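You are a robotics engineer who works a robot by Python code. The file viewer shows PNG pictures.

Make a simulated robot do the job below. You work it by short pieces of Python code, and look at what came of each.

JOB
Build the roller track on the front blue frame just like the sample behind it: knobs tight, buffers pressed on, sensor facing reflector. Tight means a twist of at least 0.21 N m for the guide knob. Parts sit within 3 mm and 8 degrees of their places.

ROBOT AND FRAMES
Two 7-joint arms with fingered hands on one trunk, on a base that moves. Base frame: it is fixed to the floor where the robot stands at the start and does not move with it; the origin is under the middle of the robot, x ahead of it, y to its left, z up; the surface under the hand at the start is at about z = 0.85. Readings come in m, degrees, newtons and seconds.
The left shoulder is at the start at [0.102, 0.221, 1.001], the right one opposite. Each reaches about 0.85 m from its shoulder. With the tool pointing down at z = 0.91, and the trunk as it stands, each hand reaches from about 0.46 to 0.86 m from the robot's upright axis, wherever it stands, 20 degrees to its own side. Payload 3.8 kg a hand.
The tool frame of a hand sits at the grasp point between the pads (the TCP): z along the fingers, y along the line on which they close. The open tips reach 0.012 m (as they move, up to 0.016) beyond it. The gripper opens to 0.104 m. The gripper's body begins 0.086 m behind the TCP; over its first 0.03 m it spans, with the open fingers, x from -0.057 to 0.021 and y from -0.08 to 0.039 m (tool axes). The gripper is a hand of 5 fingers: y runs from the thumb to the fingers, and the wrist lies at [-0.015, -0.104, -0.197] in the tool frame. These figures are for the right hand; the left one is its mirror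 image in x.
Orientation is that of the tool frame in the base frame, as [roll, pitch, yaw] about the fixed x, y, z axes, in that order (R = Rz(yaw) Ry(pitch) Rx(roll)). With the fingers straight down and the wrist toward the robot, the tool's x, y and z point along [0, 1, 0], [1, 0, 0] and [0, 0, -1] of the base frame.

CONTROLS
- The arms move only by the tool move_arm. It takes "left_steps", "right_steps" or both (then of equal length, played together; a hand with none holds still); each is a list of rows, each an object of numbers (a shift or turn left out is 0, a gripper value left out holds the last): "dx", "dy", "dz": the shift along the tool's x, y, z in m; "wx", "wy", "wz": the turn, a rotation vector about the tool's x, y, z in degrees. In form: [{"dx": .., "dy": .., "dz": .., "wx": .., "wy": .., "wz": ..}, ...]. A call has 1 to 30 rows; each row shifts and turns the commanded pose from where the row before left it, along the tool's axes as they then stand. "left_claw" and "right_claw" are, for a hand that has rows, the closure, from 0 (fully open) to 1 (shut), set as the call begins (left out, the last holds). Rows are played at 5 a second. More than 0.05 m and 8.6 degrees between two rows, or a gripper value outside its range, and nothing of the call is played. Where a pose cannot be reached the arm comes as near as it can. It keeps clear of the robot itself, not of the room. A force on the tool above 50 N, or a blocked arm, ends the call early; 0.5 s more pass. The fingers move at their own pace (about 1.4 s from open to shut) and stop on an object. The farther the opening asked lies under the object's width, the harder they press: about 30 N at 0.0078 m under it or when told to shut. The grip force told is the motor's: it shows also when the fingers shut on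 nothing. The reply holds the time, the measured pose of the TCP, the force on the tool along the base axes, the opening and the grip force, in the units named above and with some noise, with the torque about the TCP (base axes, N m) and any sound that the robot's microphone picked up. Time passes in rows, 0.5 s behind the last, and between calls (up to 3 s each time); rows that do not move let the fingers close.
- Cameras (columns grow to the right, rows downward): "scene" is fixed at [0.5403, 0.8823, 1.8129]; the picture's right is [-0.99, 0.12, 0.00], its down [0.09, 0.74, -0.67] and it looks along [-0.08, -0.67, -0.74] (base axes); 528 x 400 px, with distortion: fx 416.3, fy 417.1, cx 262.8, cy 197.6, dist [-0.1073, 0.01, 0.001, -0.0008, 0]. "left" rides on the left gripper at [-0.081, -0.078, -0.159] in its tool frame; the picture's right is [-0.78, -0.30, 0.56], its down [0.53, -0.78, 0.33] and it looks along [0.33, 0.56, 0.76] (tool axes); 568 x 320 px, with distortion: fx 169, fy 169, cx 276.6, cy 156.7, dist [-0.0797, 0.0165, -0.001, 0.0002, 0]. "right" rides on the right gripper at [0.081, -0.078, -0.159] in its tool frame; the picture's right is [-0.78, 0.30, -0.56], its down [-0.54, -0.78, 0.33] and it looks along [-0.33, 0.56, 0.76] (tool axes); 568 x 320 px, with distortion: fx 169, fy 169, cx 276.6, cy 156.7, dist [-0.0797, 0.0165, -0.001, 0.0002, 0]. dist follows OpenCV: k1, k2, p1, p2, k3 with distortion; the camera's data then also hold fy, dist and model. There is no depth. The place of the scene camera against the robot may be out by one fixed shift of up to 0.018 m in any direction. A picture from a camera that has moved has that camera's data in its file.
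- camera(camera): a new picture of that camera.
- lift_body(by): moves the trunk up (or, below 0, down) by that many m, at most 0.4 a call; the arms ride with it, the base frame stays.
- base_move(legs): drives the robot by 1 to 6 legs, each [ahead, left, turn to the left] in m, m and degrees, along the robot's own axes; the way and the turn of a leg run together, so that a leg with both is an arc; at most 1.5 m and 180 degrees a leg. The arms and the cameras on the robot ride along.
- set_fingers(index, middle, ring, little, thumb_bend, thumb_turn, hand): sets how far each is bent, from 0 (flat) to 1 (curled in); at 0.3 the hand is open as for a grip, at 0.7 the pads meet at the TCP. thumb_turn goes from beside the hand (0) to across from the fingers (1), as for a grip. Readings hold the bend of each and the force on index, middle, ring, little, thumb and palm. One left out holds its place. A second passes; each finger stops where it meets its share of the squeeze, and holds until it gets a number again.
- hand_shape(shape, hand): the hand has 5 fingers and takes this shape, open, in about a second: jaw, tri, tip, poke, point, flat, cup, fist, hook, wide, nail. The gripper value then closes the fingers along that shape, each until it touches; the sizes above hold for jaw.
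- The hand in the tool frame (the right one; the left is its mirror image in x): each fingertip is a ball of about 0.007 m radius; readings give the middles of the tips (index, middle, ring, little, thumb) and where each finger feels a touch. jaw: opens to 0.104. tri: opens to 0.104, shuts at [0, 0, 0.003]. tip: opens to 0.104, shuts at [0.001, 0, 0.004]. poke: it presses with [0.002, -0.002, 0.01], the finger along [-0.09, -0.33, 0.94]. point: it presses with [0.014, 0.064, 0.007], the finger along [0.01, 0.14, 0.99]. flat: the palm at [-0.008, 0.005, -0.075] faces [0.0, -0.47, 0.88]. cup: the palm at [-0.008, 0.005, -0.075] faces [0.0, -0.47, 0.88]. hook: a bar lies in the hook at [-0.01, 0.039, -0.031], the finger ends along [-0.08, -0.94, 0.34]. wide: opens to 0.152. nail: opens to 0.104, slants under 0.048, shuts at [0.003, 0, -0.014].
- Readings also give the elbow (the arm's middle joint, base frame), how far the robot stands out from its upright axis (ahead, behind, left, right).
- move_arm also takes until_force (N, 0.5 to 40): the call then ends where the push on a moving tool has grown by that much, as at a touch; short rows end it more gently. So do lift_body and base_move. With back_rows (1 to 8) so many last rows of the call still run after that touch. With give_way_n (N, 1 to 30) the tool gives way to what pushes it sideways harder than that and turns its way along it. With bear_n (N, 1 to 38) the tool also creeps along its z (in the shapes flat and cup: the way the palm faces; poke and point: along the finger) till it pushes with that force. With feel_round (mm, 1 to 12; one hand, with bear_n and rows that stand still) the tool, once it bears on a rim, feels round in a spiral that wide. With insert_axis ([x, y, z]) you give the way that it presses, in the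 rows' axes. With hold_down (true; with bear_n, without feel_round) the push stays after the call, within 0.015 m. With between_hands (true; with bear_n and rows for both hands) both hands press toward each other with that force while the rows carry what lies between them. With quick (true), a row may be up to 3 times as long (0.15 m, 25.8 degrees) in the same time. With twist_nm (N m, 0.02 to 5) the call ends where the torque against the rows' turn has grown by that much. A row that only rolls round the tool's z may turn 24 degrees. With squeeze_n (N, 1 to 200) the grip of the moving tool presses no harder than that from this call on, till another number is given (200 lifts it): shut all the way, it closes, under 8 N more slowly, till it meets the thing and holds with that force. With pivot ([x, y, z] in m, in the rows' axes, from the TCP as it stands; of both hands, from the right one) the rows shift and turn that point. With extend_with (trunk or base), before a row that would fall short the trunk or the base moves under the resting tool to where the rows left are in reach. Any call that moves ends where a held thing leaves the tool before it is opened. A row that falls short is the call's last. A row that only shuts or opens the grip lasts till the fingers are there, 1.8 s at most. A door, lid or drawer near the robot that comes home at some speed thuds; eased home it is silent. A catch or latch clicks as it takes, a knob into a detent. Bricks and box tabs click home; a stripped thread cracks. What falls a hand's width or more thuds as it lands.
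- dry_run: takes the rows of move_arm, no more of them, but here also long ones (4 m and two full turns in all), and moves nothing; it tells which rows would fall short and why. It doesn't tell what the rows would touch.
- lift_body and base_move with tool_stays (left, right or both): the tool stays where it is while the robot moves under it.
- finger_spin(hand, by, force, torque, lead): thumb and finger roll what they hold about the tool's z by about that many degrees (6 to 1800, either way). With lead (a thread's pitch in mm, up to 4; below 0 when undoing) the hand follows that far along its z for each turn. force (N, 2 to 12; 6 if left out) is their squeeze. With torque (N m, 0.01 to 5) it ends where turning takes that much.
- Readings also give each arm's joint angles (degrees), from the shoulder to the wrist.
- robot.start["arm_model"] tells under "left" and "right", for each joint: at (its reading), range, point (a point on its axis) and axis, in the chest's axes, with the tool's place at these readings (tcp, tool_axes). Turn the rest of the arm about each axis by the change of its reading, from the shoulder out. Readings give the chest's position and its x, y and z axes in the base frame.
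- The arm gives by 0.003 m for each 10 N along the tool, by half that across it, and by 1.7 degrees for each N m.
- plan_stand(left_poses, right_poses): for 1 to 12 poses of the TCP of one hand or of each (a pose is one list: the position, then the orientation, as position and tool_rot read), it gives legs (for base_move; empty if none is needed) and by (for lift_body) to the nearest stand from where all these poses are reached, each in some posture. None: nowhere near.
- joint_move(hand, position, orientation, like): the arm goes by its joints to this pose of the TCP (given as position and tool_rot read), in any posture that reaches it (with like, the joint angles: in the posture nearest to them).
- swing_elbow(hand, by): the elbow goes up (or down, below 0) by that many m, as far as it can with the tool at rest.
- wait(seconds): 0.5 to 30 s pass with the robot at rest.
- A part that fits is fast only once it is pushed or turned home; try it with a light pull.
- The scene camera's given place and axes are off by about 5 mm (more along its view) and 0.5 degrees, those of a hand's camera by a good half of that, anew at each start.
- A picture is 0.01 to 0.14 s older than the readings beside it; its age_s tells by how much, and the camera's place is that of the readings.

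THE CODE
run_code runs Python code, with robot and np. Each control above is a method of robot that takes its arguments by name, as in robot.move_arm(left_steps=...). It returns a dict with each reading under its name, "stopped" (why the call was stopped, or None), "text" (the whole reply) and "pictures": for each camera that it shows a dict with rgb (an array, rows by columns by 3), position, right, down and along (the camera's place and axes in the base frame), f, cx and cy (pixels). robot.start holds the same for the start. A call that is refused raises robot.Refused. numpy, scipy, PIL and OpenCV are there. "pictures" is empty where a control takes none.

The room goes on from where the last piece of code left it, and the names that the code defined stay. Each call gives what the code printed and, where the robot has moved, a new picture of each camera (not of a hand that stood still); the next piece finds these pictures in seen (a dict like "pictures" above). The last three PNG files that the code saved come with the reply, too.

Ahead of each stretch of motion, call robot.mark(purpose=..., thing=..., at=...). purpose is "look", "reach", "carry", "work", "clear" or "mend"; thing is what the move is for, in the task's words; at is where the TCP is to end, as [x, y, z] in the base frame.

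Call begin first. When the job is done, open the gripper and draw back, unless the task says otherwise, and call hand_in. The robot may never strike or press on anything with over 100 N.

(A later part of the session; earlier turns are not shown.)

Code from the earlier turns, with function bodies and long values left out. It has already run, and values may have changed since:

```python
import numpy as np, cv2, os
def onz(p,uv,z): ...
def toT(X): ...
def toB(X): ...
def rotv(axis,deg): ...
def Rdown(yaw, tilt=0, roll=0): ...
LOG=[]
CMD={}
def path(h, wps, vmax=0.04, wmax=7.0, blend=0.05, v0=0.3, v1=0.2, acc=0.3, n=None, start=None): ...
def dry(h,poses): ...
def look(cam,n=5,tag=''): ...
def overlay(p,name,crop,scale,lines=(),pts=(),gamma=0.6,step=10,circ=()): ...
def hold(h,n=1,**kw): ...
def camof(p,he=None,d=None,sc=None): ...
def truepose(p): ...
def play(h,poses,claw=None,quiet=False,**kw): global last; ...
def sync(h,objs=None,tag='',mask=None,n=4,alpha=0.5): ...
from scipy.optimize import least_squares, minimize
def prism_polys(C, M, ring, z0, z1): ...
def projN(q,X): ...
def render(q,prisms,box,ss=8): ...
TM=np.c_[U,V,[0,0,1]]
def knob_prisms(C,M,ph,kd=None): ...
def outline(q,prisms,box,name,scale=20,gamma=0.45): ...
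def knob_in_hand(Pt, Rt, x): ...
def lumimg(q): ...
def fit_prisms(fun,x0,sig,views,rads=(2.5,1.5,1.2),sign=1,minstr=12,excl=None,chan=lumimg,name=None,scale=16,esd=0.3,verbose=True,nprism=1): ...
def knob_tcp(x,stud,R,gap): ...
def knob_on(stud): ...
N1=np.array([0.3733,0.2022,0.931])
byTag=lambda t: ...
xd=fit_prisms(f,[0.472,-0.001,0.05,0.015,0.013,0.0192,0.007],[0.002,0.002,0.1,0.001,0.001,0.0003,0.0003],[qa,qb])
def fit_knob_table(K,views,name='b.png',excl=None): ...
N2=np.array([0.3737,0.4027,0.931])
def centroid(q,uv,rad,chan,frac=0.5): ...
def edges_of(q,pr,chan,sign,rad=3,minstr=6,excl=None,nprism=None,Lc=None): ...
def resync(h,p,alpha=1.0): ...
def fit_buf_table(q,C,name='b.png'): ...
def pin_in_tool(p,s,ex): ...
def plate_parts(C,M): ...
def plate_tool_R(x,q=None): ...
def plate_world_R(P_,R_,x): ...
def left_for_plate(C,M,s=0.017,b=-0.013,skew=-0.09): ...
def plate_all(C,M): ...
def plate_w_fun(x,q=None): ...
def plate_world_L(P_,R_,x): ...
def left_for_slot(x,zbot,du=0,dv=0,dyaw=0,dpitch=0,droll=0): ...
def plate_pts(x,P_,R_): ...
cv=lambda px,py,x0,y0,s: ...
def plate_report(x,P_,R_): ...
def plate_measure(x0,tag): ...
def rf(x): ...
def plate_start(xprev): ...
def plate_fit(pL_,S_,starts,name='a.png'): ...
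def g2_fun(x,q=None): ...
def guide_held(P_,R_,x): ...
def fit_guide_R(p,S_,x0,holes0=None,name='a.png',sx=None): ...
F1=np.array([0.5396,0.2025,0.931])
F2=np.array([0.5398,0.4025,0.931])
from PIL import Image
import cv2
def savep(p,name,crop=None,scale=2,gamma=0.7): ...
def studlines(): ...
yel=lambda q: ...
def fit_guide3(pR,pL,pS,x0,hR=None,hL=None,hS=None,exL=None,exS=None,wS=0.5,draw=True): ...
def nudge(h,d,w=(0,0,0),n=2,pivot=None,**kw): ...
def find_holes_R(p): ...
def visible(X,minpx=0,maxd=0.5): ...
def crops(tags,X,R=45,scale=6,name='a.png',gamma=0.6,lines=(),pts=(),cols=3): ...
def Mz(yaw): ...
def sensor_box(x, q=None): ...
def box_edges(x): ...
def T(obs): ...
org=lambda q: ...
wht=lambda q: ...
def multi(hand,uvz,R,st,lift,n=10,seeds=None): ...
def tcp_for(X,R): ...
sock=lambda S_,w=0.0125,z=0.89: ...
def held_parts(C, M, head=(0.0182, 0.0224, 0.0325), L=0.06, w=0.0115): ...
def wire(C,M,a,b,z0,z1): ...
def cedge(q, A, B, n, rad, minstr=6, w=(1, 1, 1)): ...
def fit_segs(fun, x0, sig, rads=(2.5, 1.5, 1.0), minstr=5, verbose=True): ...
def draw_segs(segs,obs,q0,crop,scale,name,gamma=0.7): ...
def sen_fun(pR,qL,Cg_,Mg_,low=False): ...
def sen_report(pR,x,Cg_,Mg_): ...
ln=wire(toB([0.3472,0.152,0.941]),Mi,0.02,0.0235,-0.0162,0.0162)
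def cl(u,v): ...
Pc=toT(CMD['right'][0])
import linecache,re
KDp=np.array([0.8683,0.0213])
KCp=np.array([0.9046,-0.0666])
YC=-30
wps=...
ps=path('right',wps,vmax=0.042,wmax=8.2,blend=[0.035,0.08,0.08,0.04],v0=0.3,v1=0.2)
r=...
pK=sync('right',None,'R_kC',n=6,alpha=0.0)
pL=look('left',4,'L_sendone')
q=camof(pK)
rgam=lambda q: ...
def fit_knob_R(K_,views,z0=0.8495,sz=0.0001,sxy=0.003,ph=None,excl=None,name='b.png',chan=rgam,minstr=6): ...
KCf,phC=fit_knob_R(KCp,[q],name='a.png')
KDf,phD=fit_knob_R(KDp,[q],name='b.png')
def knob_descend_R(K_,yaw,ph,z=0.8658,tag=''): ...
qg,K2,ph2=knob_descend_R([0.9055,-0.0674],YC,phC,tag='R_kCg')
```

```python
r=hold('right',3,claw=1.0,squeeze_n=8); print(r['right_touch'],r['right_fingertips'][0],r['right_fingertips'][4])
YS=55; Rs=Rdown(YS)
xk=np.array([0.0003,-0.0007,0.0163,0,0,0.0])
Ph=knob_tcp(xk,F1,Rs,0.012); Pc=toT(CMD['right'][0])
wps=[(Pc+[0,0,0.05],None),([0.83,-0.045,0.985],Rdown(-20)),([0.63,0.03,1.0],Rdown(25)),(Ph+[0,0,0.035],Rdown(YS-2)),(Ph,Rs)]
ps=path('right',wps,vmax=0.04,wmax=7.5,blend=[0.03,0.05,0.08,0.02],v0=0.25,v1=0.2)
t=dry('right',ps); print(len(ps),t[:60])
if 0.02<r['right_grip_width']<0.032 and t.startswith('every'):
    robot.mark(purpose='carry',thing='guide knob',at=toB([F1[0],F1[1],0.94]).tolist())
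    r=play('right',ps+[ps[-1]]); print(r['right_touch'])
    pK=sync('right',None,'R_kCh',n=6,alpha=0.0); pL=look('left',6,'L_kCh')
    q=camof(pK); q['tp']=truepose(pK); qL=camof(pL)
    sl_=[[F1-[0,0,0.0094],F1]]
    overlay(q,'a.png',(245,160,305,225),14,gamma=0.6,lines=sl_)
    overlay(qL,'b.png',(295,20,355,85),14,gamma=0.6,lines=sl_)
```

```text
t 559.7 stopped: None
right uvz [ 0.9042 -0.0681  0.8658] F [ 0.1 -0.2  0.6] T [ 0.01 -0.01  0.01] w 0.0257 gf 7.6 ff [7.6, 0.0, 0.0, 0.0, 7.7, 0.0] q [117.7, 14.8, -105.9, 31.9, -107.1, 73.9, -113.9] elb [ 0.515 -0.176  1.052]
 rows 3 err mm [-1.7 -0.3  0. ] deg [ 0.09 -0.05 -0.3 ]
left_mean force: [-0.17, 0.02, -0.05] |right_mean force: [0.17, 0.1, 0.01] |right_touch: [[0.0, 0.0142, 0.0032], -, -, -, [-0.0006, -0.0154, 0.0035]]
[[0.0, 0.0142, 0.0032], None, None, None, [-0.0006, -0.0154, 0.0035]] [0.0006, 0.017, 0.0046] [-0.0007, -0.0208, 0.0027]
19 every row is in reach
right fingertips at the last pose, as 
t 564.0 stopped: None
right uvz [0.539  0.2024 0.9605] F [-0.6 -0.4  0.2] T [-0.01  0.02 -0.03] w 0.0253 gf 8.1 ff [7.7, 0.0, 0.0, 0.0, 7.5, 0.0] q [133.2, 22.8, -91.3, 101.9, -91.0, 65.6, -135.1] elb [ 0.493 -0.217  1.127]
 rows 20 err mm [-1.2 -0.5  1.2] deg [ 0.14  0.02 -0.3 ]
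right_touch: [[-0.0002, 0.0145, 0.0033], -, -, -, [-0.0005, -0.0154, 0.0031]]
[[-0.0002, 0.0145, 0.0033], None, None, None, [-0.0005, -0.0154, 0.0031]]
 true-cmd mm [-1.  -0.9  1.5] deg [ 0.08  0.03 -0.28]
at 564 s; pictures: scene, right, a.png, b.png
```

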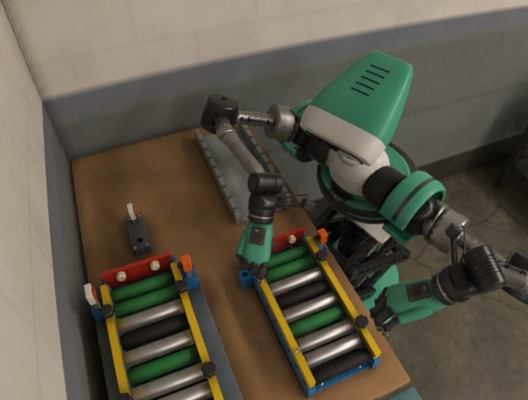

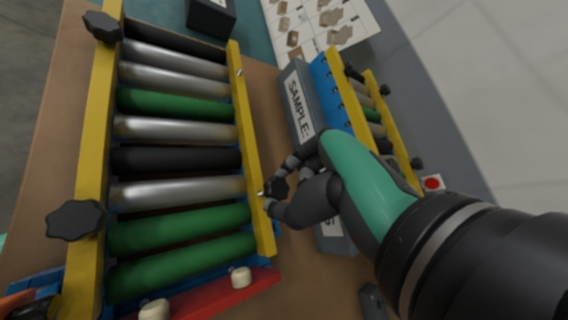

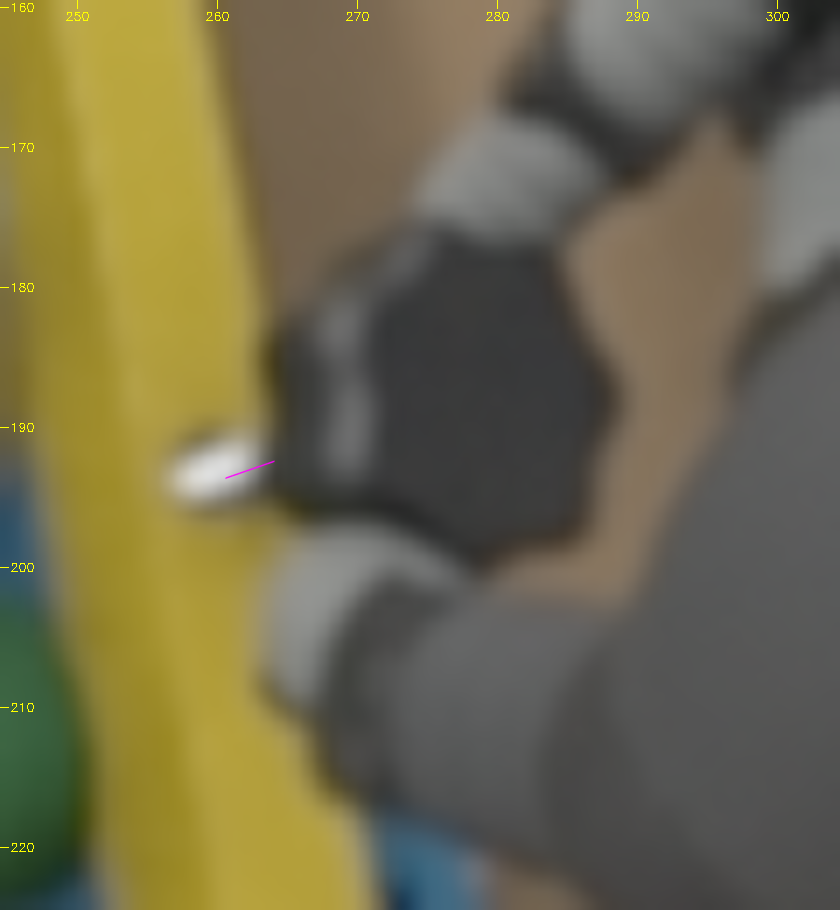

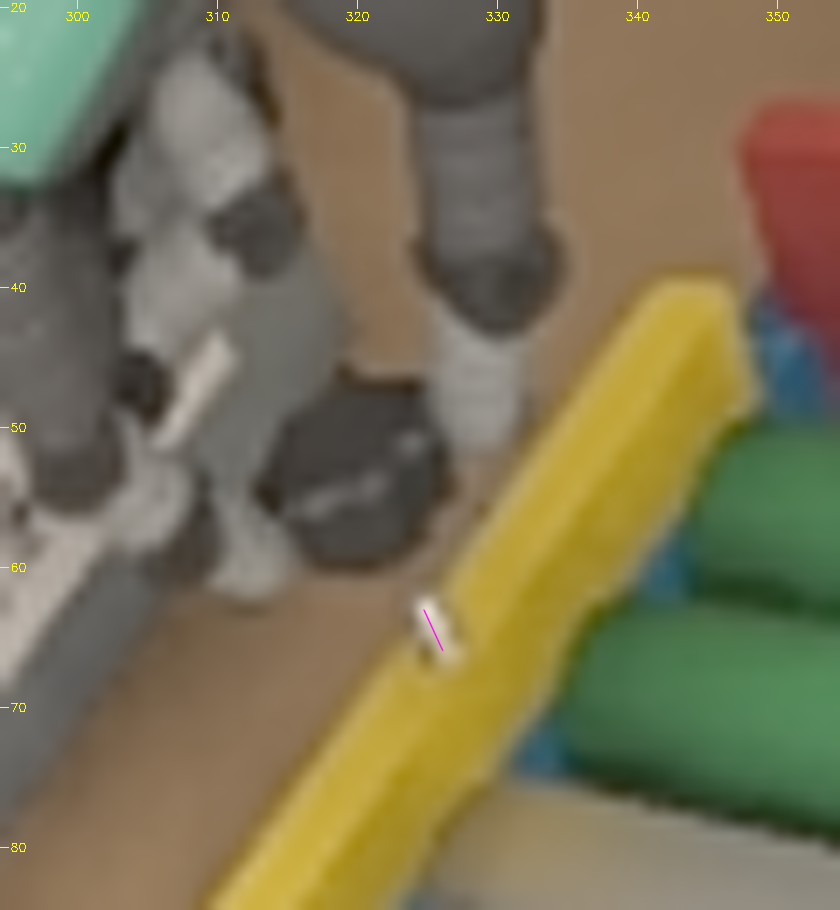

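```python
Sx=look('scene',6,'S_kCh')
def guide_segs(stud,half=0.03):
    # top edges of the far guide near a stud
    out=[]
    for s_ in (-1,1):
        for a,b in ((-half-0.01,-0.012),(0.012,half+0.02)):
            out.append((s_,toB([0.5397+s_*0.0074,stud[1]+a,0.9216]),toB([0.5397+s_*0.0074,stud[1]+b,0.9216])))
    return out
th16=np.arange(16)*np.pi/8
def stud_pr(stud): return [prism_polys(toB(stud),TM,0.0028*np.c_[np.cos(th16),np.sin(th16)],-0.0094,0)]
def knob_joint(pR,pL,pS,stud,xk0,d0,exR,exL,exS,sd=(.003,.003,.002),sk=(.001,.001,.001,.04,.04,.2),studR=None,draw=True):
    P_,R_=truepose(pR); qR0=camof(pR); qL=camof(pL) if pL is not None else None; qS=camof(pS) if pS is not None else None
    x0=np.r_[d0,xk0]; x=x0.copy(); sig=np.r_[sd,sk]
    def cams(x):
        qR=dict(qR0); qR['position']=qR0['position']+toB(x[:3]); return qR
    def kn(x): return knob_in_hand(P_+toB(x[:3]),R_,x[3:])
    def pose(x):
        C,M=kn(x); return C,M@rotv([0,0,1],np.degrees(x[8]))
    for rad in (2.5,1.5,1.2):
        C,M=kn(x); pr=knob_prisms(C,M,x[8]); O=[]; C,Mp=pose(x)
        for nm,qq,ex in (('R',cams(x),exR),('L',qL,exL),('S',qS,exS)):
            if qq is None: continue
            o=edges_of(qq,pr,rgam,1,rad,7,excl=ex,nprism=1)
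            if o: O.append((nm,qq,np.array([Mp.T@(a[0]-C) for a in o]),np.array([a[1] for a in o]),np.array([a[2] for a in o])))
        def rf(z):
            x=x0+z[:9]*sig; out=[z[:9],z[9:]]; C,Mp=pose(x); qR=cams(x)
            for k,(nm,qq,Xl,e,n) in enumerate(O): out.append((np.sum((projN(qR if nm=='R' else qq,C+Xl@Mp.T)-e)*n,1)+0.25*z[9+k])/(0.6 if nm!='S' else 0.9))
            if studR is not None:
                for X,uv in studR: out.append((projN(qR,toB(np.array([X])))[0]-uv)/0.12)
            return np.concatenate(out)
        s=least_squares(rf,np.r_[(x-x0)/sig,0,0,0],loss='soft_l1'); x=x0+s.x[:9]*sig
    sdv=np.sqrt(np.diag(np.linalg.inv(s.jac.T@s.jac)))[:9]*sig
    C,M=kn(x); print('d',x[:3].round(4),'xk',x[3:].round(4),'sd',sdv.round(4),'grow',(0.25*s.x[9:]).round(2),[(o[0],len(o[2])) for o in O])
    print('knob bottom - stud top mm',((toT(C)-stud)*1000).round(2),'axis',toT(M[:,2]).round(3))
    if draw:
        ims=[]; pr=knob_prisms(C,M,x[8])
        for nm,qq,Xl,e,n in O:
            qq=cams(x) if nm=='R' else qq; c=projN(qq,C[None])[0].astype(int); R0={'R':24,'L':16,'S':12}[nm]; box=(c[0]-R0,c[1]-R0,c[0]+R0,c[1]+R0); sc=576//(2*R0)
            im=outline(qq,pr+stud_pr(stud),box,None,sc,0.6)
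            for p in e: cv2.circle(im,tuple(np.round((p-box[:2]+0.5)*sc-0.5).astype(int).tolist()),2,(0,255,0),-1)
            ims.append(im)
        Image.fromarray(np.hstack(ims)).save('c.png')
    return x,toT(C)
EXR=[[(272,165),(290,165),(286,178),(273,177)],[(262,194),(279,197),(279,212),(260,212)],[(258,188),(265,188),(265,197),(258,197)]]
exLk=[[(324,44),(333,44),(333,53),(325,52)],[(305,50),(314,55),(316,62),(305,62)]]
cst=centroid(q,(259.6,193.2),5,lambda q:q['f32'][...,2],0.5); print(cst)
best=None
xj,Cb=knob_joint(pK,pL,Sx,F1,[0,-0.001,0.0163,0,0,phC+np.radians(30)],[0.002,0,-0.001],EXR,exLk,None,studR=[(F1-[0,0,0.0053],cst)])
```

```text
[259.867  193.1154]
d [ 0.0031 -0.0004  0.0001] xk [-0.0004 -0.      0.0151 -0.003  -0.0438  0.7421] sd [0.0007 0.0002 0.0011 0.0006 0.0006 0.0011 0.0308 0.0365 0.0371] grow [-0.15  0.    0.18] [('R', 30), ('L', 46), ('S', 19)]
knob bottom - stud top mm [ 3.05 -1.17 14.77] axis [-0.037  0.021  0.999]
at 564 s; pictures: c.png
```

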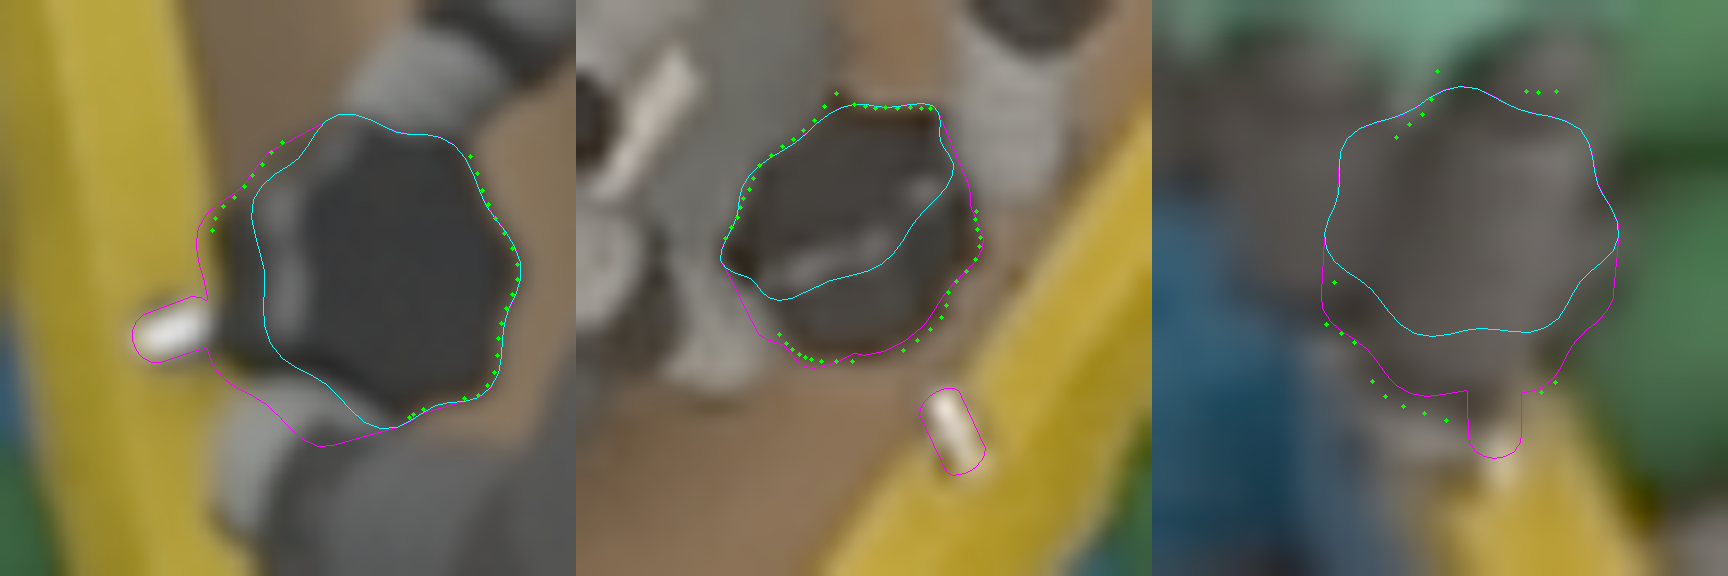

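```python
print(N1,N2)
for nm,N_ in (('N1',N1),('N2',N2)):
    print(nm,'L',fit_knob_R(N_[:2],[qL],z0=0.9228,name=None)[0]); print(nm,'R',fit_knob_R(N_[:2],[q],z0=0.9228,name=None)[0])
for X in (F1,F2):
    uv=projN(q,toB(np.array([X-[0,0,0.005]])))[0]; print(uv)
c2=centroid(q,(239.5,73),4,lambda q:q['f32'][...,2],0.5); print(c2, toT(onz(q,c2[None],0.926)),toT(onz(q,cst[None],0.926)))
print(toT(q['position']))
overlay(q,'a.png',(215,50,265,100),14,gamma=0.6,lines=[[F2-[0,0,0.0094],F2]])
xj,Cb=knob_joint(pK,pL,None,F1,[0,-0.001,0.0163,0,0,0.74],[0.002,0,0],EXR,exLk,None,sd=(.003,.003,.001),sk=(.001,.001,.0006,.03,.03,.2),studR=[(F1-[0,0,0.0053],cst)])
```

```text
[0.3733 0.2022 0.931 ] [0.3737 0.4027 0.931 ]
 n 36 rms px 0.16 x [0.001  0.0003 0.9228 0.1497] sd [0.0003 0.0003 0.0001 0.0422] grow 0.01
N1 L [0.3743 0.2025 0.9228]
 n 41 rms px 0.15 x [ 0.0007 -0.0008  0.9228  0.1317] sd [0.0001 0.0001 0.0001 0.0129] grow -0.21
N1 R [0.374  0.2014 0.9228]
 n 54 rms px 0.11 x [ 0.0011 -0.0009  0.9228  0.6443] sd [0.0002 0.0002 0.0001 0.0349] grow 0.04
N2 L [0.3748 0.4018 0.9228]
 n 51 rms px 0.3 x [-0.0003 -0.0008  0.9228  0.6689] sd [0.0001 0.0002 0.0001 0.0227] grow -0.02
N2 R [0.3734 0.4019 0.9228]
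[262.1783 193.0662]
[240.7253  71.4926]
[239.2399  71.4977] [0.537  0.4015 0.926 ] [0.5362 0.2029 0.926 ]
[0.4268 0.1847 1.1206]
d [ 0.0028 -0.0005  0.0006] xk [-0.0005  0.0003  0.0156 -0.0038 -0.0186  0.735 ] sd [0.0005 0.0002 0.0008 0.0005 0.0005 0.0008 0.0263 0.029  0.0383] grow [-0.21  0.04  0.  ] [('R', 31), ('L', 46)]
knob bottom - stud top mm [ 3.07 -1.02 14.7 ] axis [-0.017  0.006  1.   ]
at 564 s; pictures: a.png, c.png
```

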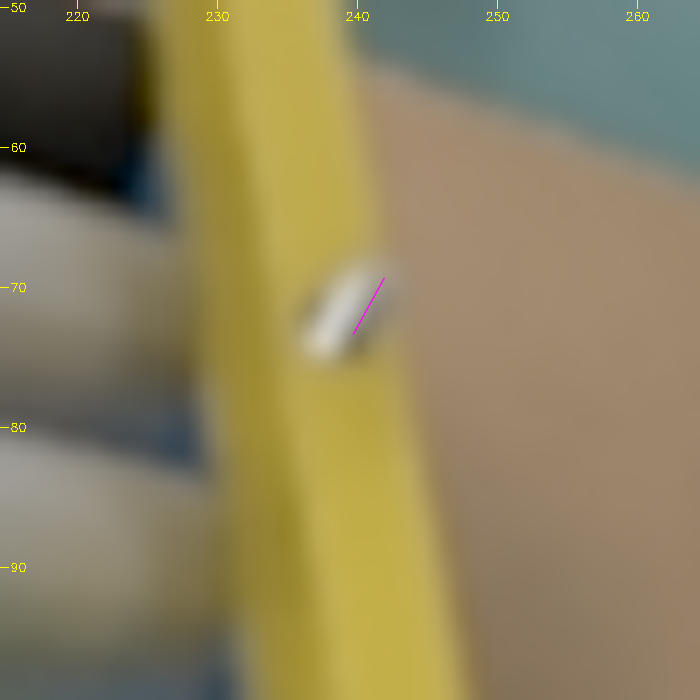

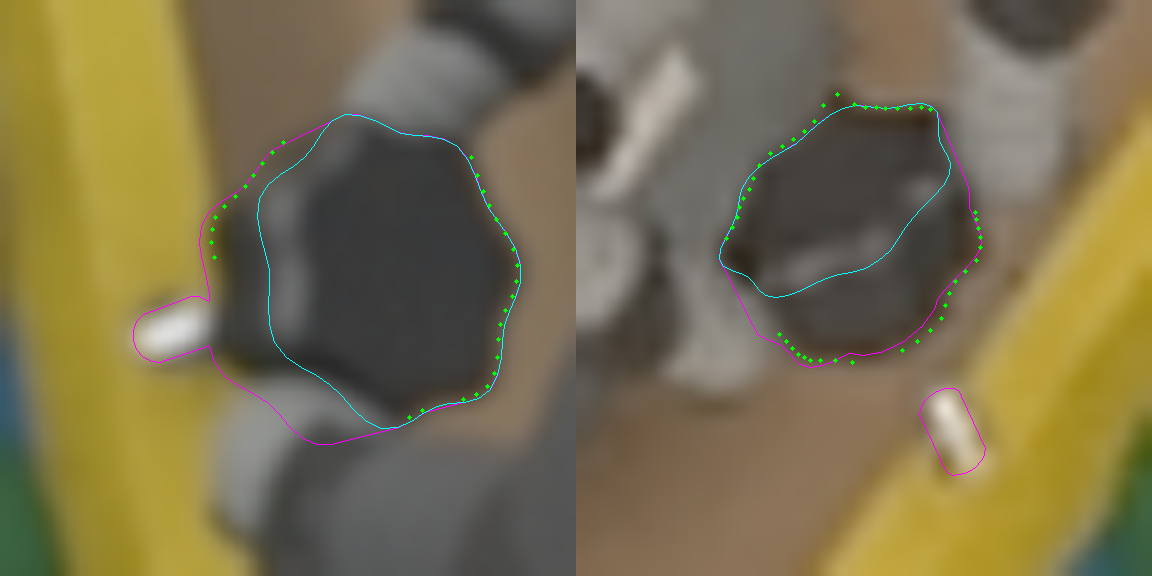

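```python
r=nudge('right',(-2.6,0.9,-11.0),n=3)
pK=sync('right',None,'R_kCh2',n=6,alpha=0.0); pL=look('left',6,'L_kCh2')
q=camof(pK); q['tp']=truepose(pK); qL=camof(pL)
c2=centroid(q,projN(q,toB(np.array([F2-[0.0025,0,0.005]])))[0],4,lambda q:q['f32'][...,2],0.5); print(toT(onz(q,c2[None],0.926)))
exLk2=[[(325,47),(334,47),(334,56),(326,55)],[(305,53),(315,58),(317,66),(305,66)],[(322,61),(329,61),(329,69),(322,69)]]
xj2,Cb=knob_joint(pK,pL,None,F1,xj[3:],xj[:3],EXR,exLk2,None,sd=(.001,.001,.0008),sk=(.0005,.0005,.0005,.03,.03,.1))
```

```text
t 564.9 stopped: None
right uvz [0.5366 0.2038 0.9488] F [ 0.1 -0.9 -1. ] T [0.01 0.02 0.02] w 0.0253 gf 8.3 ff [7.7, 0.0, 0.1, 0.0, 7.5, 0.1] q [132.4, 22.9, -92.0, 103.2, -92.5, 64.7, -133.7] elb [ 0.493 -0.219  1.122]
 rows 4 err mm [-1.   0.   0.5] deg [ 0.14  0.02 -0.3 ]
right_touch: [[0.0004, 0.0136, 0.0033], -, -, -, [0.0, -0.015, 0.0025]]
 true-cmd mm [-0.1 -0.3  1.1] deg [ 0.16  0.02 -0.26]
[0.5383 0.4039 0.926 ]
d [ 0.0013 -0.0018  0.0004] xk [-0.0006  0.0005  0.0155  0.002  -0.0087  0.7189] sd [0.0009 0.0008 0.0007 0.0003 0.0004 0.0004 0.0237 0.0238 0.0347] grow [-0.32 -0.02  0.  ] [('R', 31), ('L', 44)]
knob bottom - stud top mm [-0.05 -0.68  3.32] axis [-0.006  0.004  1.   ]
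at 565 s; pictures: scene, right, c.png
```

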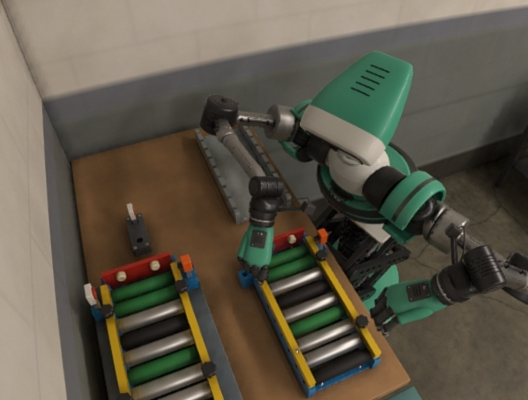

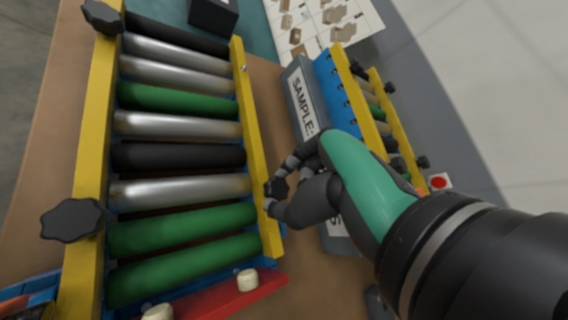

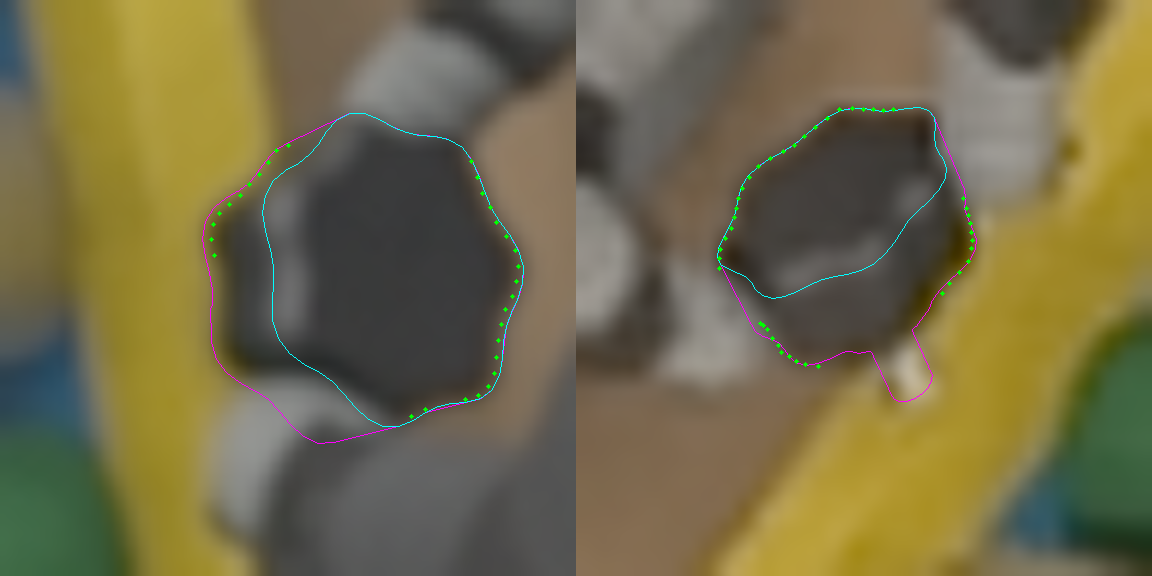

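```python
P0,R0=CMD['right']; P1=P0+toB([0.0,0.0005,0])
ps=[(P1-[0,0,dz],R0) for dz in np.cumsum([0.001,0.0012,0.0012,0.0012,0.0012,0.0012,0.0012,0.001,0.001,0.001,0.001])]
r=play('right',ps,until_force=2); print(r['right_touch'])
pK=sync('right',None,'R_kCc',n=6,alpha=0.0); pL=look('left',6,'L_kCc')
exLk3=[[(325,50),(336,50),(336,59),(327,58)],[(305,56),(316,60),(318,68),(305,68)],[(322,63),(329,63),(329,69),(322,69)]]
xj3,Cb=knob_joint(pK,pL,None,F1,xj2[3:],xj2[:3],EXR,exLk3,None,sd=(.001,.001,.0008),sk=(.0005,.0005,.0005,.04,.04,.1))
```

```text
t 566.3 stopped: stopped in row 5 (right hand): the force on the tool changed by as much as was asked; the commanded pose now lies on the row's line, as far along as the tool got
right uvz [0.5369 0.203  0.9464] F [0.4 0.5 0.2] T [-0.02  0.01  0.  ] w 0.0252 gf 7.9 ff [8.1, 0.0, 0.1, 0.0, 7.9, 0.1] q [132.2, 22.7, -92.2, 103.2, -92.8, 64.6, -133.5] elb [ 0.494 -0.216  1.12 ]
 rows 11 err mm [-0.7 -1.3  0. ] deg [ 0.14  0.02 -0.3 ]
right_touch: [[0.0006, 0.0146, 0.0028], -, -, -, [-0.0005, -0.015, 0.0033]]
[[0.0006, 0.0146, 0.0028], None, None, None, [-0.0005, -0.015, 0.0033]]
 true-cmd mm [-0.2 -0.8  0.3] deg [ 0.15  0.05 -0.29]
d [ 0.0013 -0.0015  0.0002] xk [-0.0006  0.0007  0.0155  0.0069 -0.0004  0.7199] sd [0.0007 0.0006 0.0006 0.0003 0.0004 0.0004 0.0287 0.0269 0.0354] grow [-0.3   0.01  0.  ] [('R', 31), ('L', 41)]
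knob bottom - stud top mm [ 0.08 -0.2   0.5 ] axis [0.005 0.003 1.   ]
at 566 s; pictures: scene, c.png
```

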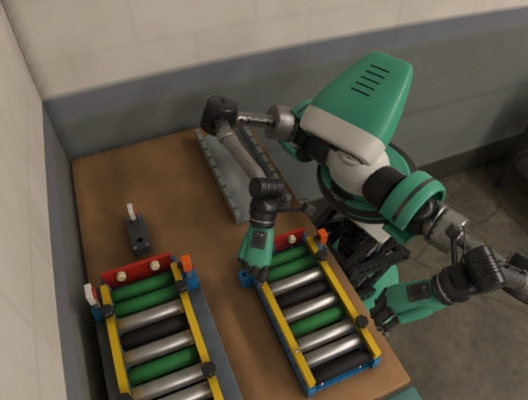

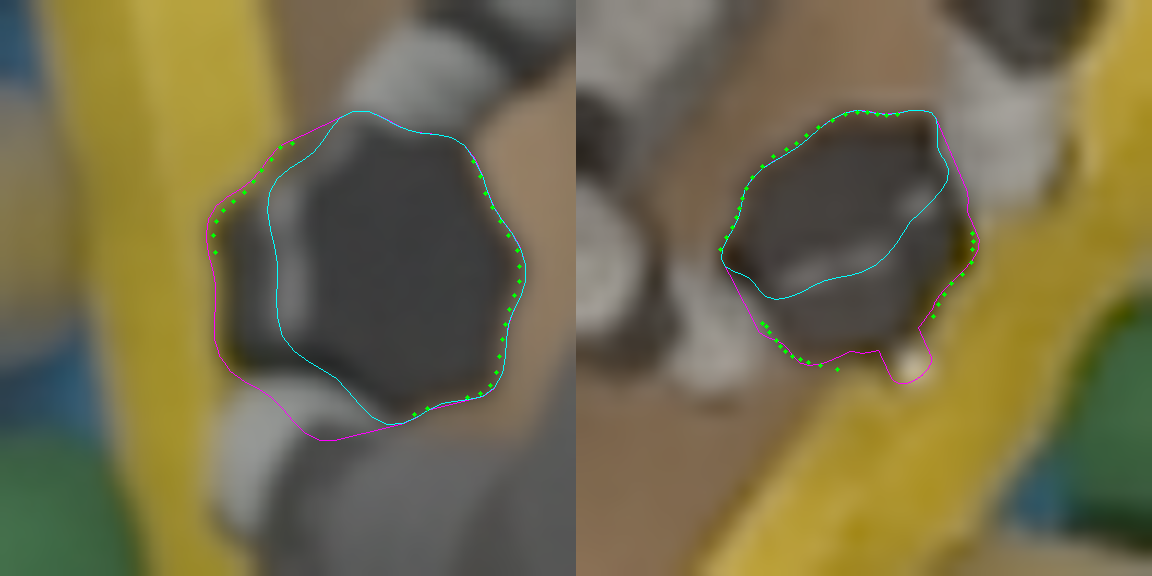

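```python
Lh,L2_,Lc_=byTag('L_kCh'),byTag('L_kCh2'),byTag('L_kCc')
def shift(a,b,box):
    x0,y0,x1,y1=box; A=lumimg(a)[y0:y1,x0:x1].astype(np.float32); B=lumimg(b)[y0:y1,x0:x1].astype(np.float32)
    W=np.eye(2,3,dtype=np.float32); cc,W=cv2.findTransformECC(A,B,W,cv2.MOTION_TRANSLATION,(3,100,1e-6),None,1); return W[:,2].round(2),round(cc,4)
print(shift(Lh,L2_,(270,75,380,160)),shift(Lh,Lc_,(270,75,380,160)))
for p in (Lh,L2_,Lc_,byTag('L_sendone'),byTag('L_g2done')): print(p['tag'],projN(camof(p),toB(np.array([F1]))).round(2),projN(camof(p),toB(np.array([F2]))).round(2))
# stud seen free, averaged over the still pictures
free=[byTag(t) for t in ('L_sendone','L_g2done','L_sens','L_sens2','L_sens3')]
av=dict(camof(Lh)); av['f32']=np.mean([p['f32'] for p in free],0)
for p in free: print(p['tag'],shift(Lh,p,(270,75,380,160)))
i1=outline(av,stud_pr(F1),(316,54,336,74),None,30,0.9); i2=outline(camof(Lh),stud_pr(F1),(316,54,336,74),None,30,0.9); i3=outline(camof(Lc_),stud_pr(F1),(316,54,336,74),None,30,0.9)
Image.fromarray(np.hstack([i1,i2,i3])).save('a.png')
qRh=camof(byTag('R_kCh')); qRh['position']=qRh['position']+toB(xj[:3])
outline(qRh,stud_pr(F1),(248,181,272,205),'b.png',30,0.9);
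```

```text
(array([ 0.06, -0.03], dtype=float32), 0.999) (array([ 0.02, -0.09], dtype=float32), 0.9985)
L_kCh [[324.74  63.02]] [[275.53 132.72]]
L_kCh2 [[324.8   62.95]] [[275.54 132.69]]
L_kCc [[324.76  62.92]] [[275.51 132.65]]
L_sendone [[324.78  63.02]] [[275.54 132.75]]
L_g2done [[324.77  62.96]] [[275.52 132.7 ]]
L_sendone (array([ 0.06, -0.01], dtype=float32), 0.9985)
L_g2done (array([ 0.03, -0.06], dtype=float32), 0.998)
L_sens (array([ 0.05, -0.04], dtype=float32), 0.9982)
L_sens2 (array([ 0.11, -0.15], dtype=float32), 0.9954)
L_sens3 (array([-0.02, -0.06], dtype=float32), 0.9979)
at 566 s; pictures: a.png, b.png
```

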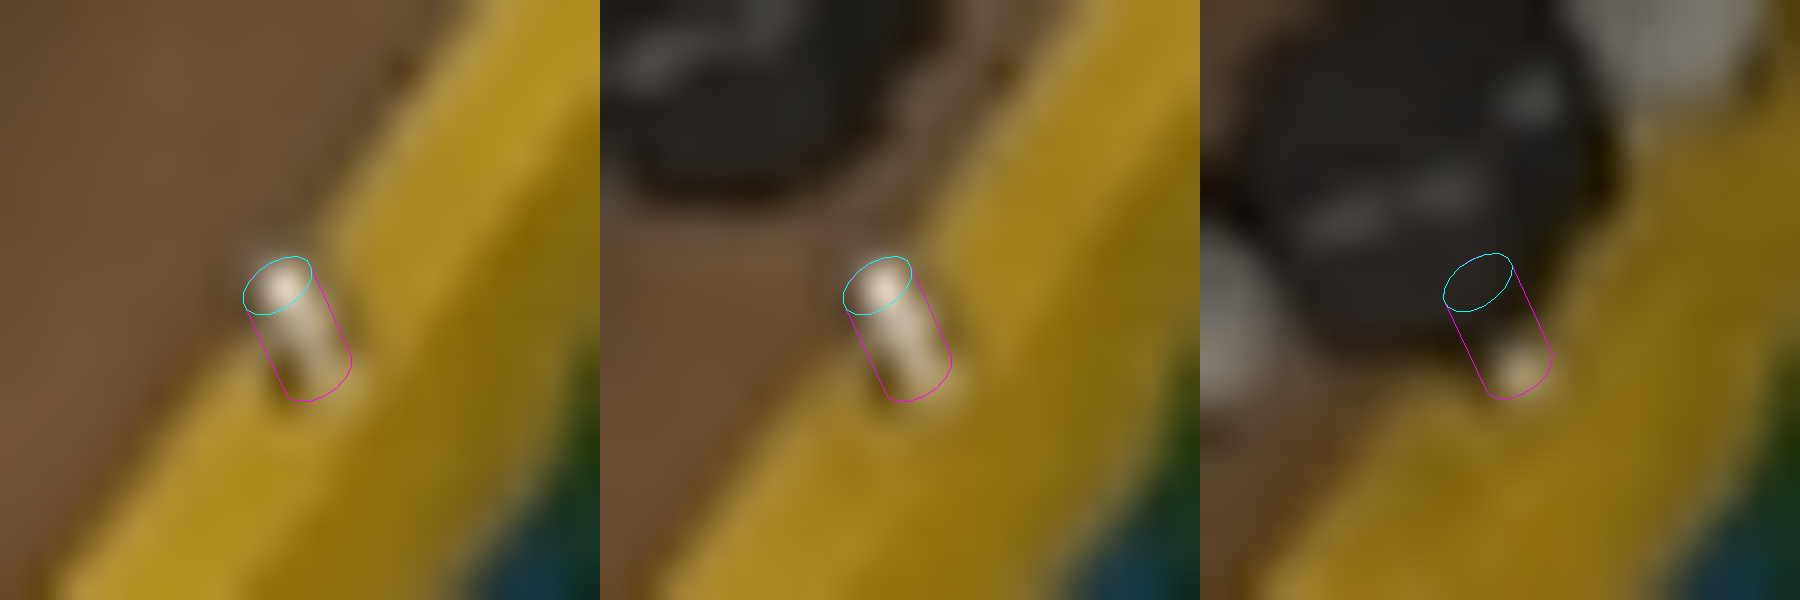

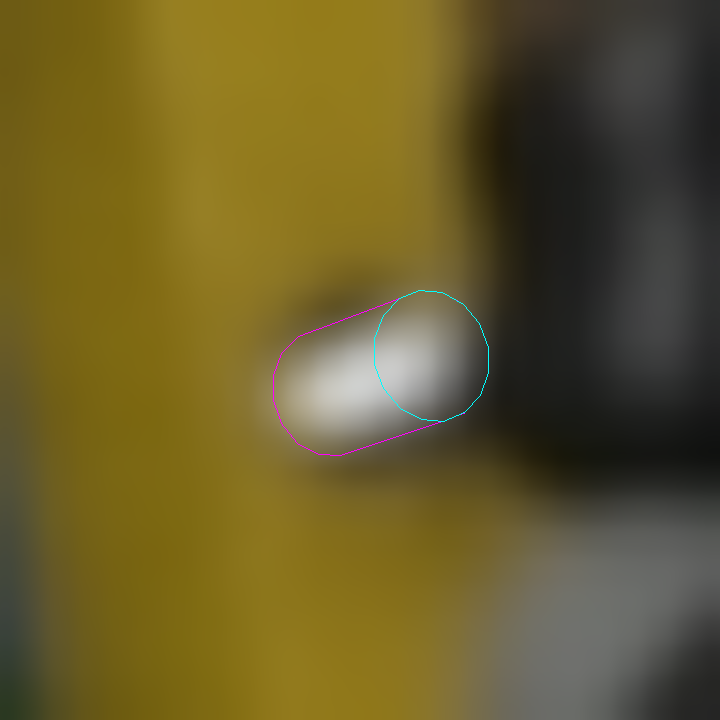

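```python
r=hold('right',5,bear_n=2.5); print(r['right_touch'],r.get('right_mean force'))
```

```text
t 567.5 stopped: None
right uvz [0.5362 0.2039 0.9461] F [ 0.2 -0.3  2.4] T [0. 0. 0.] w 0.0252 gf 8.2 ff [7.8, 0.0, 0.1, 0.0, 7.5, 0.1] q [132.1, 22.8, -92.2, 103.4, -92.9, 64.5, -133.4] elb [ 0.494 -0.221  1.12 ]
 rows 5 err mm [-1.4 -0.4  0. ] deg [ 0.14  0.02 -0.3 ]
left_mean force: [0.15, -0.12, 0.03] |right_mean force: [-0.31, 0.02, 1.82] |right_touch: [[-0.0011, 0.013, 0.0035], -, -, -, [0.0001, -0.0152, 0.0022]]
[[-0.0011, 0.013, 0.0035], None, None, None, [0.0001, -0.0152, 0.0022]] [-0.31, 0.02, 1.82]
at 568 s; pictures: scene
```

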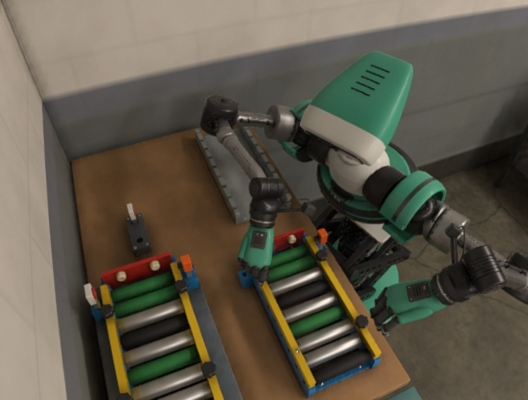

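```python
pK=sync('right',None,'R_kCc2',n=8,alpha=0.0); pL=look('left',6,'L_kCc2')
def guide_d(pR,vs=((0.235,0.30),(0.31,0.38),(0.135,0.16)),draw=None):
    q0=camof(pR)
    def fun(x):
        qR=dict(q0); qR['position']=q0['position']+toB([x[0],x[1],x[2]]); sg=[]
        for a,b in vs:
            if a>0.2: sg.append((qR,toB([0.5397+0.0074+x[3],a,0.9216]),toB([0.5397+0.0074+x[3],b,0.9216]),12))
            sg.append((qR,toB([0.5397-0.0074-x[3],a,0.9216]),toB([0.5397-0.0074-x[3],b,0.9216]),12))
        sg.append((qR,toB([0.535,0.1255,0.9216]),toB([0.545,0.1255,0.9216]),5))
        return sg
    x,obs=fit_segs(fun,[0.0013,-0.001,0,0],[.003,.003,.0003,.0005],rads=(2,1.2,1.0),minstr=1.5)
    if draw: draw_segs(fun(x),obs,pR,(215,70,305,270),5,draw)
    return x
for t in ('R_kCh','R_kCh2','R_kCc','R_kCc2'):
    p=byTag(t); d=guide_d(p,draw='a.png' if t=='R_kCc2' else None)
    qq=dict(camof(p)); qq['position']=qq['position']+toB(d[:3]); P_,R_=truepose(p)
    zb=toT(P_)[2]-0.0155
    Kf,ph=fit_knob_R(F1[:2],[qq],z0=zb,excl={0:EXR},name='b.png' if t=='R_kCc2' else None,ph=0.72+np.radians(55))
    print(t,'knob - stud mm',((Kf-F1)*1000).round(2))
```

```text
true-cmd mm [-0.8 -0.6 -0.2] deg [ 0.17  0.01 -0.27]
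n [12, 12, 12, 12, 12, 5] rms 0.27 
 x [ 0.0014  0.0005 -0.      0.0009] 
 sd [0.0002 0.0002 0.0003 0.0001]
 n 31 rms px 0.22 x [0.0018 0.0004 0.9453 1.6775] sd [0.0002 0.0002 0.0001 0.0348] grow -0.24
R_kCh knob - stud mm [ 1.75  0.36 14.26]
n [12, 12, 12, 12, 12, 5] rms 0.29 
 x [ 0.0007 -0.0004 -0.      0.0008] 
 sd [0.0002 0.0002 0.0003 0.0001]
 n 31 rms px 0.18 x [-0.0006  0.0008  0.9339  1.6802] sd [0.0002 0.0002 0.0001 0.0342] grow -0.33
R_kCh2 knob - stud mm [-0.64  0.84  2.91]
n [12, 12, 12, 12, 12, 5] rms 0.26 
 x [ 0.0005  0.0003 -0.      0.0008] 
 sd [0.0002 0.0002 0.0003 0.0001]
 n 32 rms px 0.18 x [-0.0006  0.0018  0.9312  1.6762] sd [0.0002 0.0002 0.0001 0.0338] grow -0.3
R_kCc knob - stud mm [-0.62  1.75  0.24]
n [12, 12, 12, 12, 12, 5] rms 0.33 
 x [ 0.001  -0.0002 -0.      0.0008] 
 sd [0.0002 0.0002 0.0003 0.0001]
 n 34 rms px 0.14 x [-0.0003  0.0015  0.9304  1.6924] sd [0.0002 0.0002 0.0001 0.0319] grow -0.28
R_kCc2 knob - stud mm [-0.27  1.49 -0.57]
at 568 s; pictures: a.png, b.png
```

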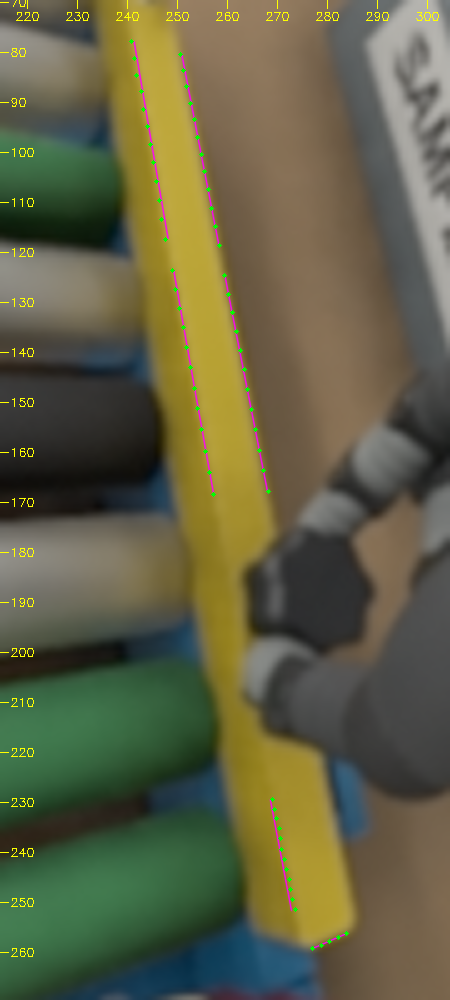

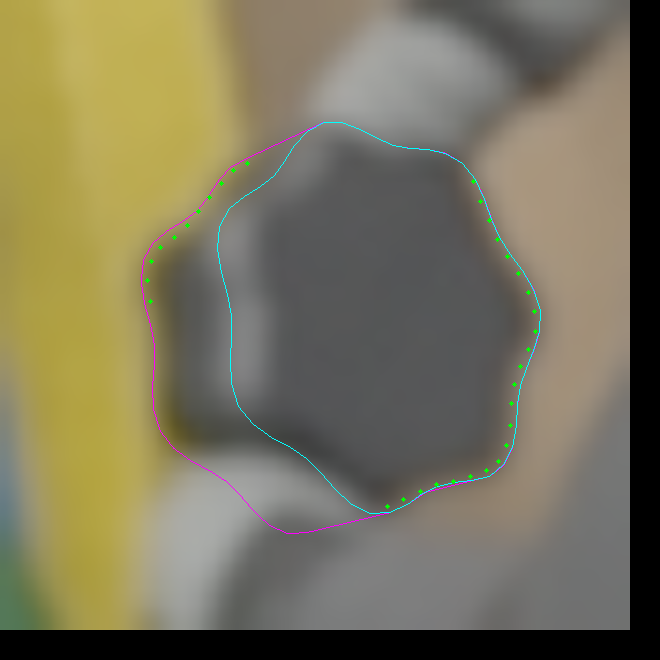

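```python
P0,R0=CMD['right']; dd=toB([0.0012,-0.0008,0])
ps=[(P0+dd*t,R0) for t in (0.25,0.5,0.75,1,1,1,1,1)]
r=play('right',ps,bear_n=1.8); print(r['right_touch'],r.get('right_mean force'))
```

```text
t 569.4 stopped: None
right uvz [0.5375 0.2025 0.9433] F [ 0.  -0.6 -0.7] T [-0.02  0.01 -0.03] w 0.0252 gf 7.9 ff [7.9, 0.1, 0.0, 0.0, 8.0, 0.0] q [131.9, 23.0, -92.4, 103.5, -93.2, 64.4, -133.4] elb [ 0.495 -0.22   1.121]
 rows 8 err mm [-1.4 -1.   0. ] deg [ 0.14  0.02 -0.3 ]
left_mean force: [-0.14, 0.07, 0.04] |right_mean force: [0.33, -0.08, -0.2] |right_touch: [[0.0001, 0.0137, 0.0032], -, -, -, [-0.0004, -0.0148, 0.0018]]
[[0.0001, 0.0137, 0.0032], None, None, None, [-0.0004, -0.0148, 0.0018]] [0.33, -0.08, -0.2]
at 569 s; pictures: scene
```

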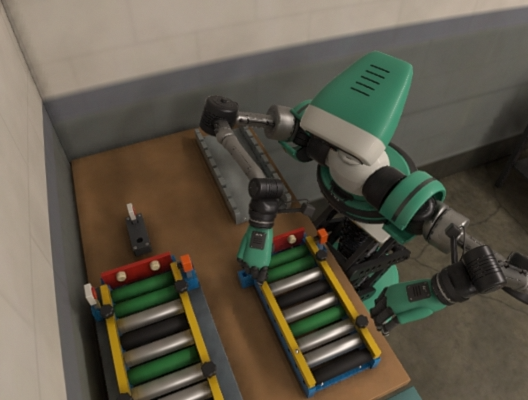

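```python
r=hold('right',6,bear_n=2.5); print(r['right_touch'],r.get('right_mean force'))
pK=sync('right',None,'R_kCc3',n=6,alpha=0.0); pL=look('left',6,'L_kCc3')
xj4,Cb=knob_joint(pK,pL,None,F1,xj3[3:],xj3[:3],EXR,[[(325,51),(337,51),(337,61),(328,60)],[(305,57),(317,61),(319,69),(305,69)]],None,sd=(.001,.001,.0008),sk=(.0005,.0005,.0005,.04,.04,.1))
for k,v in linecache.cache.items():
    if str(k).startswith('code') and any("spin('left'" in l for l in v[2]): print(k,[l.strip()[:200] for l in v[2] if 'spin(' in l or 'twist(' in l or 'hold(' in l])
for r_ in LOG:
    if 420<r_.get('clock',0)<446 and 'left_position' in r_: print(r_['clock'],toT(r_['left_position']).round(4),np.round(r_['left_tool_rot'],1),r_['left_grip_width'],r_['left_grasp_force'],np.round(toT(r_['left_force']),1),np.round(toT(r_['left_ft_torque']),2),(r_['stopped'] or '')[:70])
```

```text
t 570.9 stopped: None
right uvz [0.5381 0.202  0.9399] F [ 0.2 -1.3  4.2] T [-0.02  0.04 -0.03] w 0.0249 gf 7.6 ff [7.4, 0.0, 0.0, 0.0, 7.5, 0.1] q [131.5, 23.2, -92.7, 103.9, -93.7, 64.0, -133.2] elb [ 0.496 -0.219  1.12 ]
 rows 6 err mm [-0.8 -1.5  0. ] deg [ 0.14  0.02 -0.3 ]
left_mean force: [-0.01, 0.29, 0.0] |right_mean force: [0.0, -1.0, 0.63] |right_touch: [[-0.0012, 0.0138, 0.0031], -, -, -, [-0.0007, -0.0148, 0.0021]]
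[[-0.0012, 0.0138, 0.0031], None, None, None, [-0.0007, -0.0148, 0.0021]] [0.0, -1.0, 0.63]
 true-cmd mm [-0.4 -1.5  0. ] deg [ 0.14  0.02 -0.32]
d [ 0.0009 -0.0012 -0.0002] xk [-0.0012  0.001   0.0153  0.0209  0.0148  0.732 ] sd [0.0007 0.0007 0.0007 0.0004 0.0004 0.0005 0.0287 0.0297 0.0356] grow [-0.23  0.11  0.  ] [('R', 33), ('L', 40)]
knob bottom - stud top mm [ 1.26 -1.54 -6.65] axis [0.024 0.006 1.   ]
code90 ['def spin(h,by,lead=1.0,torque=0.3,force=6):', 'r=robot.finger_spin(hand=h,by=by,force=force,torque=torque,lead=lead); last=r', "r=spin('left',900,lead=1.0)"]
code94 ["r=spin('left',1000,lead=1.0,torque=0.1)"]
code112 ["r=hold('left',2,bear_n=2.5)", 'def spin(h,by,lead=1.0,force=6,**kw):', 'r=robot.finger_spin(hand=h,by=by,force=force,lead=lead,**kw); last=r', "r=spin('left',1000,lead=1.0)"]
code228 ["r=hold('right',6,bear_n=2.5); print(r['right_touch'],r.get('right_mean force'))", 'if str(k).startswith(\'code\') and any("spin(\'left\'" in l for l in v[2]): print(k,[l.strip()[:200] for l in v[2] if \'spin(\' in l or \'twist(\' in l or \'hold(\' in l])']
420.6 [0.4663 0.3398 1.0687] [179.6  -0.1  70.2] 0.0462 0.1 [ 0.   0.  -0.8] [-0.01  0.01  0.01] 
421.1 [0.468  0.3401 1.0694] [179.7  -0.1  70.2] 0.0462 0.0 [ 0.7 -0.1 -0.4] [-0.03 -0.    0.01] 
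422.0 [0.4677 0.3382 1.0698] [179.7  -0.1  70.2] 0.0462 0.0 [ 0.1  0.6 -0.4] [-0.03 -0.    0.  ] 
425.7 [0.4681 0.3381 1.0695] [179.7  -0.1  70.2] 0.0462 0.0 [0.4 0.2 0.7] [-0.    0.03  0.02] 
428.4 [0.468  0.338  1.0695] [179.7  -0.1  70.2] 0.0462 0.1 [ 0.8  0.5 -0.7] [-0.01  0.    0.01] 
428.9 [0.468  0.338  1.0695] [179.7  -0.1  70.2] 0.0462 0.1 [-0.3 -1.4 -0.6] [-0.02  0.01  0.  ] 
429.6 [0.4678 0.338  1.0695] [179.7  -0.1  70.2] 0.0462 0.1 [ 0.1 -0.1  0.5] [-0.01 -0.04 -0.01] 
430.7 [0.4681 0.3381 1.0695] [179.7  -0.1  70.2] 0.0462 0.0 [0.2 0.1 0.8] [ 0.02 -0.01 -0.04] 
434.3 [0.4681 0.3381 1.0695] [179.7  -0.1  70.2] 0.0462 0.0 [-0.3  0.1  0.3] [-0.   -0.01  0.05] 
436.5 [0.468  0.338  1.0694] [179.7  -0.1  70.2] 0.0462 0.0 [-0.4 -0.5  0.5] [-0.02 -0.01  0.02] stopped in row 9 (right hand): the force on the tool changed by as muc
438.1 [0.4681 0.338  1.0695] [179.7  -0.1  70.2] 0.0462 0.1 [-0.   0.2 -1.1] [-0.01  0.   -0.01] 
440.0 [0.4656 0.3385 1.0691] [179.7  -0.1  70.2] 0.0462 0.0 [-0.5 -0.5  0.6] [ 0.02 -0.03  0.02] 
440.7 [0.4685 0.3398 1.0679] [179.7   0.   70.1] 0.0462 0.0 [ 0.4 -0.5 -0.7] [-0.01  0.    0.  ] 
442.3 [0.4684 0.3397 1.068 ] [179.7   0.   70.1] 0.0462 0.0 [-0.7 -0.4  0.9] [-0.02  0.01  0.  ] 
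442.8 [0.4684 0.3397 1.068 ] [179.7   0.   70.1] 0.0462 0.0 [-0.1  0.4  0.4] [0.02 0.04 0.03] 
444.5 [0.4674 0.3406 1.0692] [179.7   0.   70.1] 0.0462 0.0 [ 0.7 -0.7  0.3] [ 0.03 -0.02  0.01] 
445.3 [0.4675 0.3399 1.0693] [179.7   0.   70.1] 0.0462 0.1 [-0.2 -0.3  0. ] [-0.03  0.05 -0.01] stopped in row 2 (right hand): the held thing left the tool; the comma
at 571 s; pictures: scene, right, c.png
```

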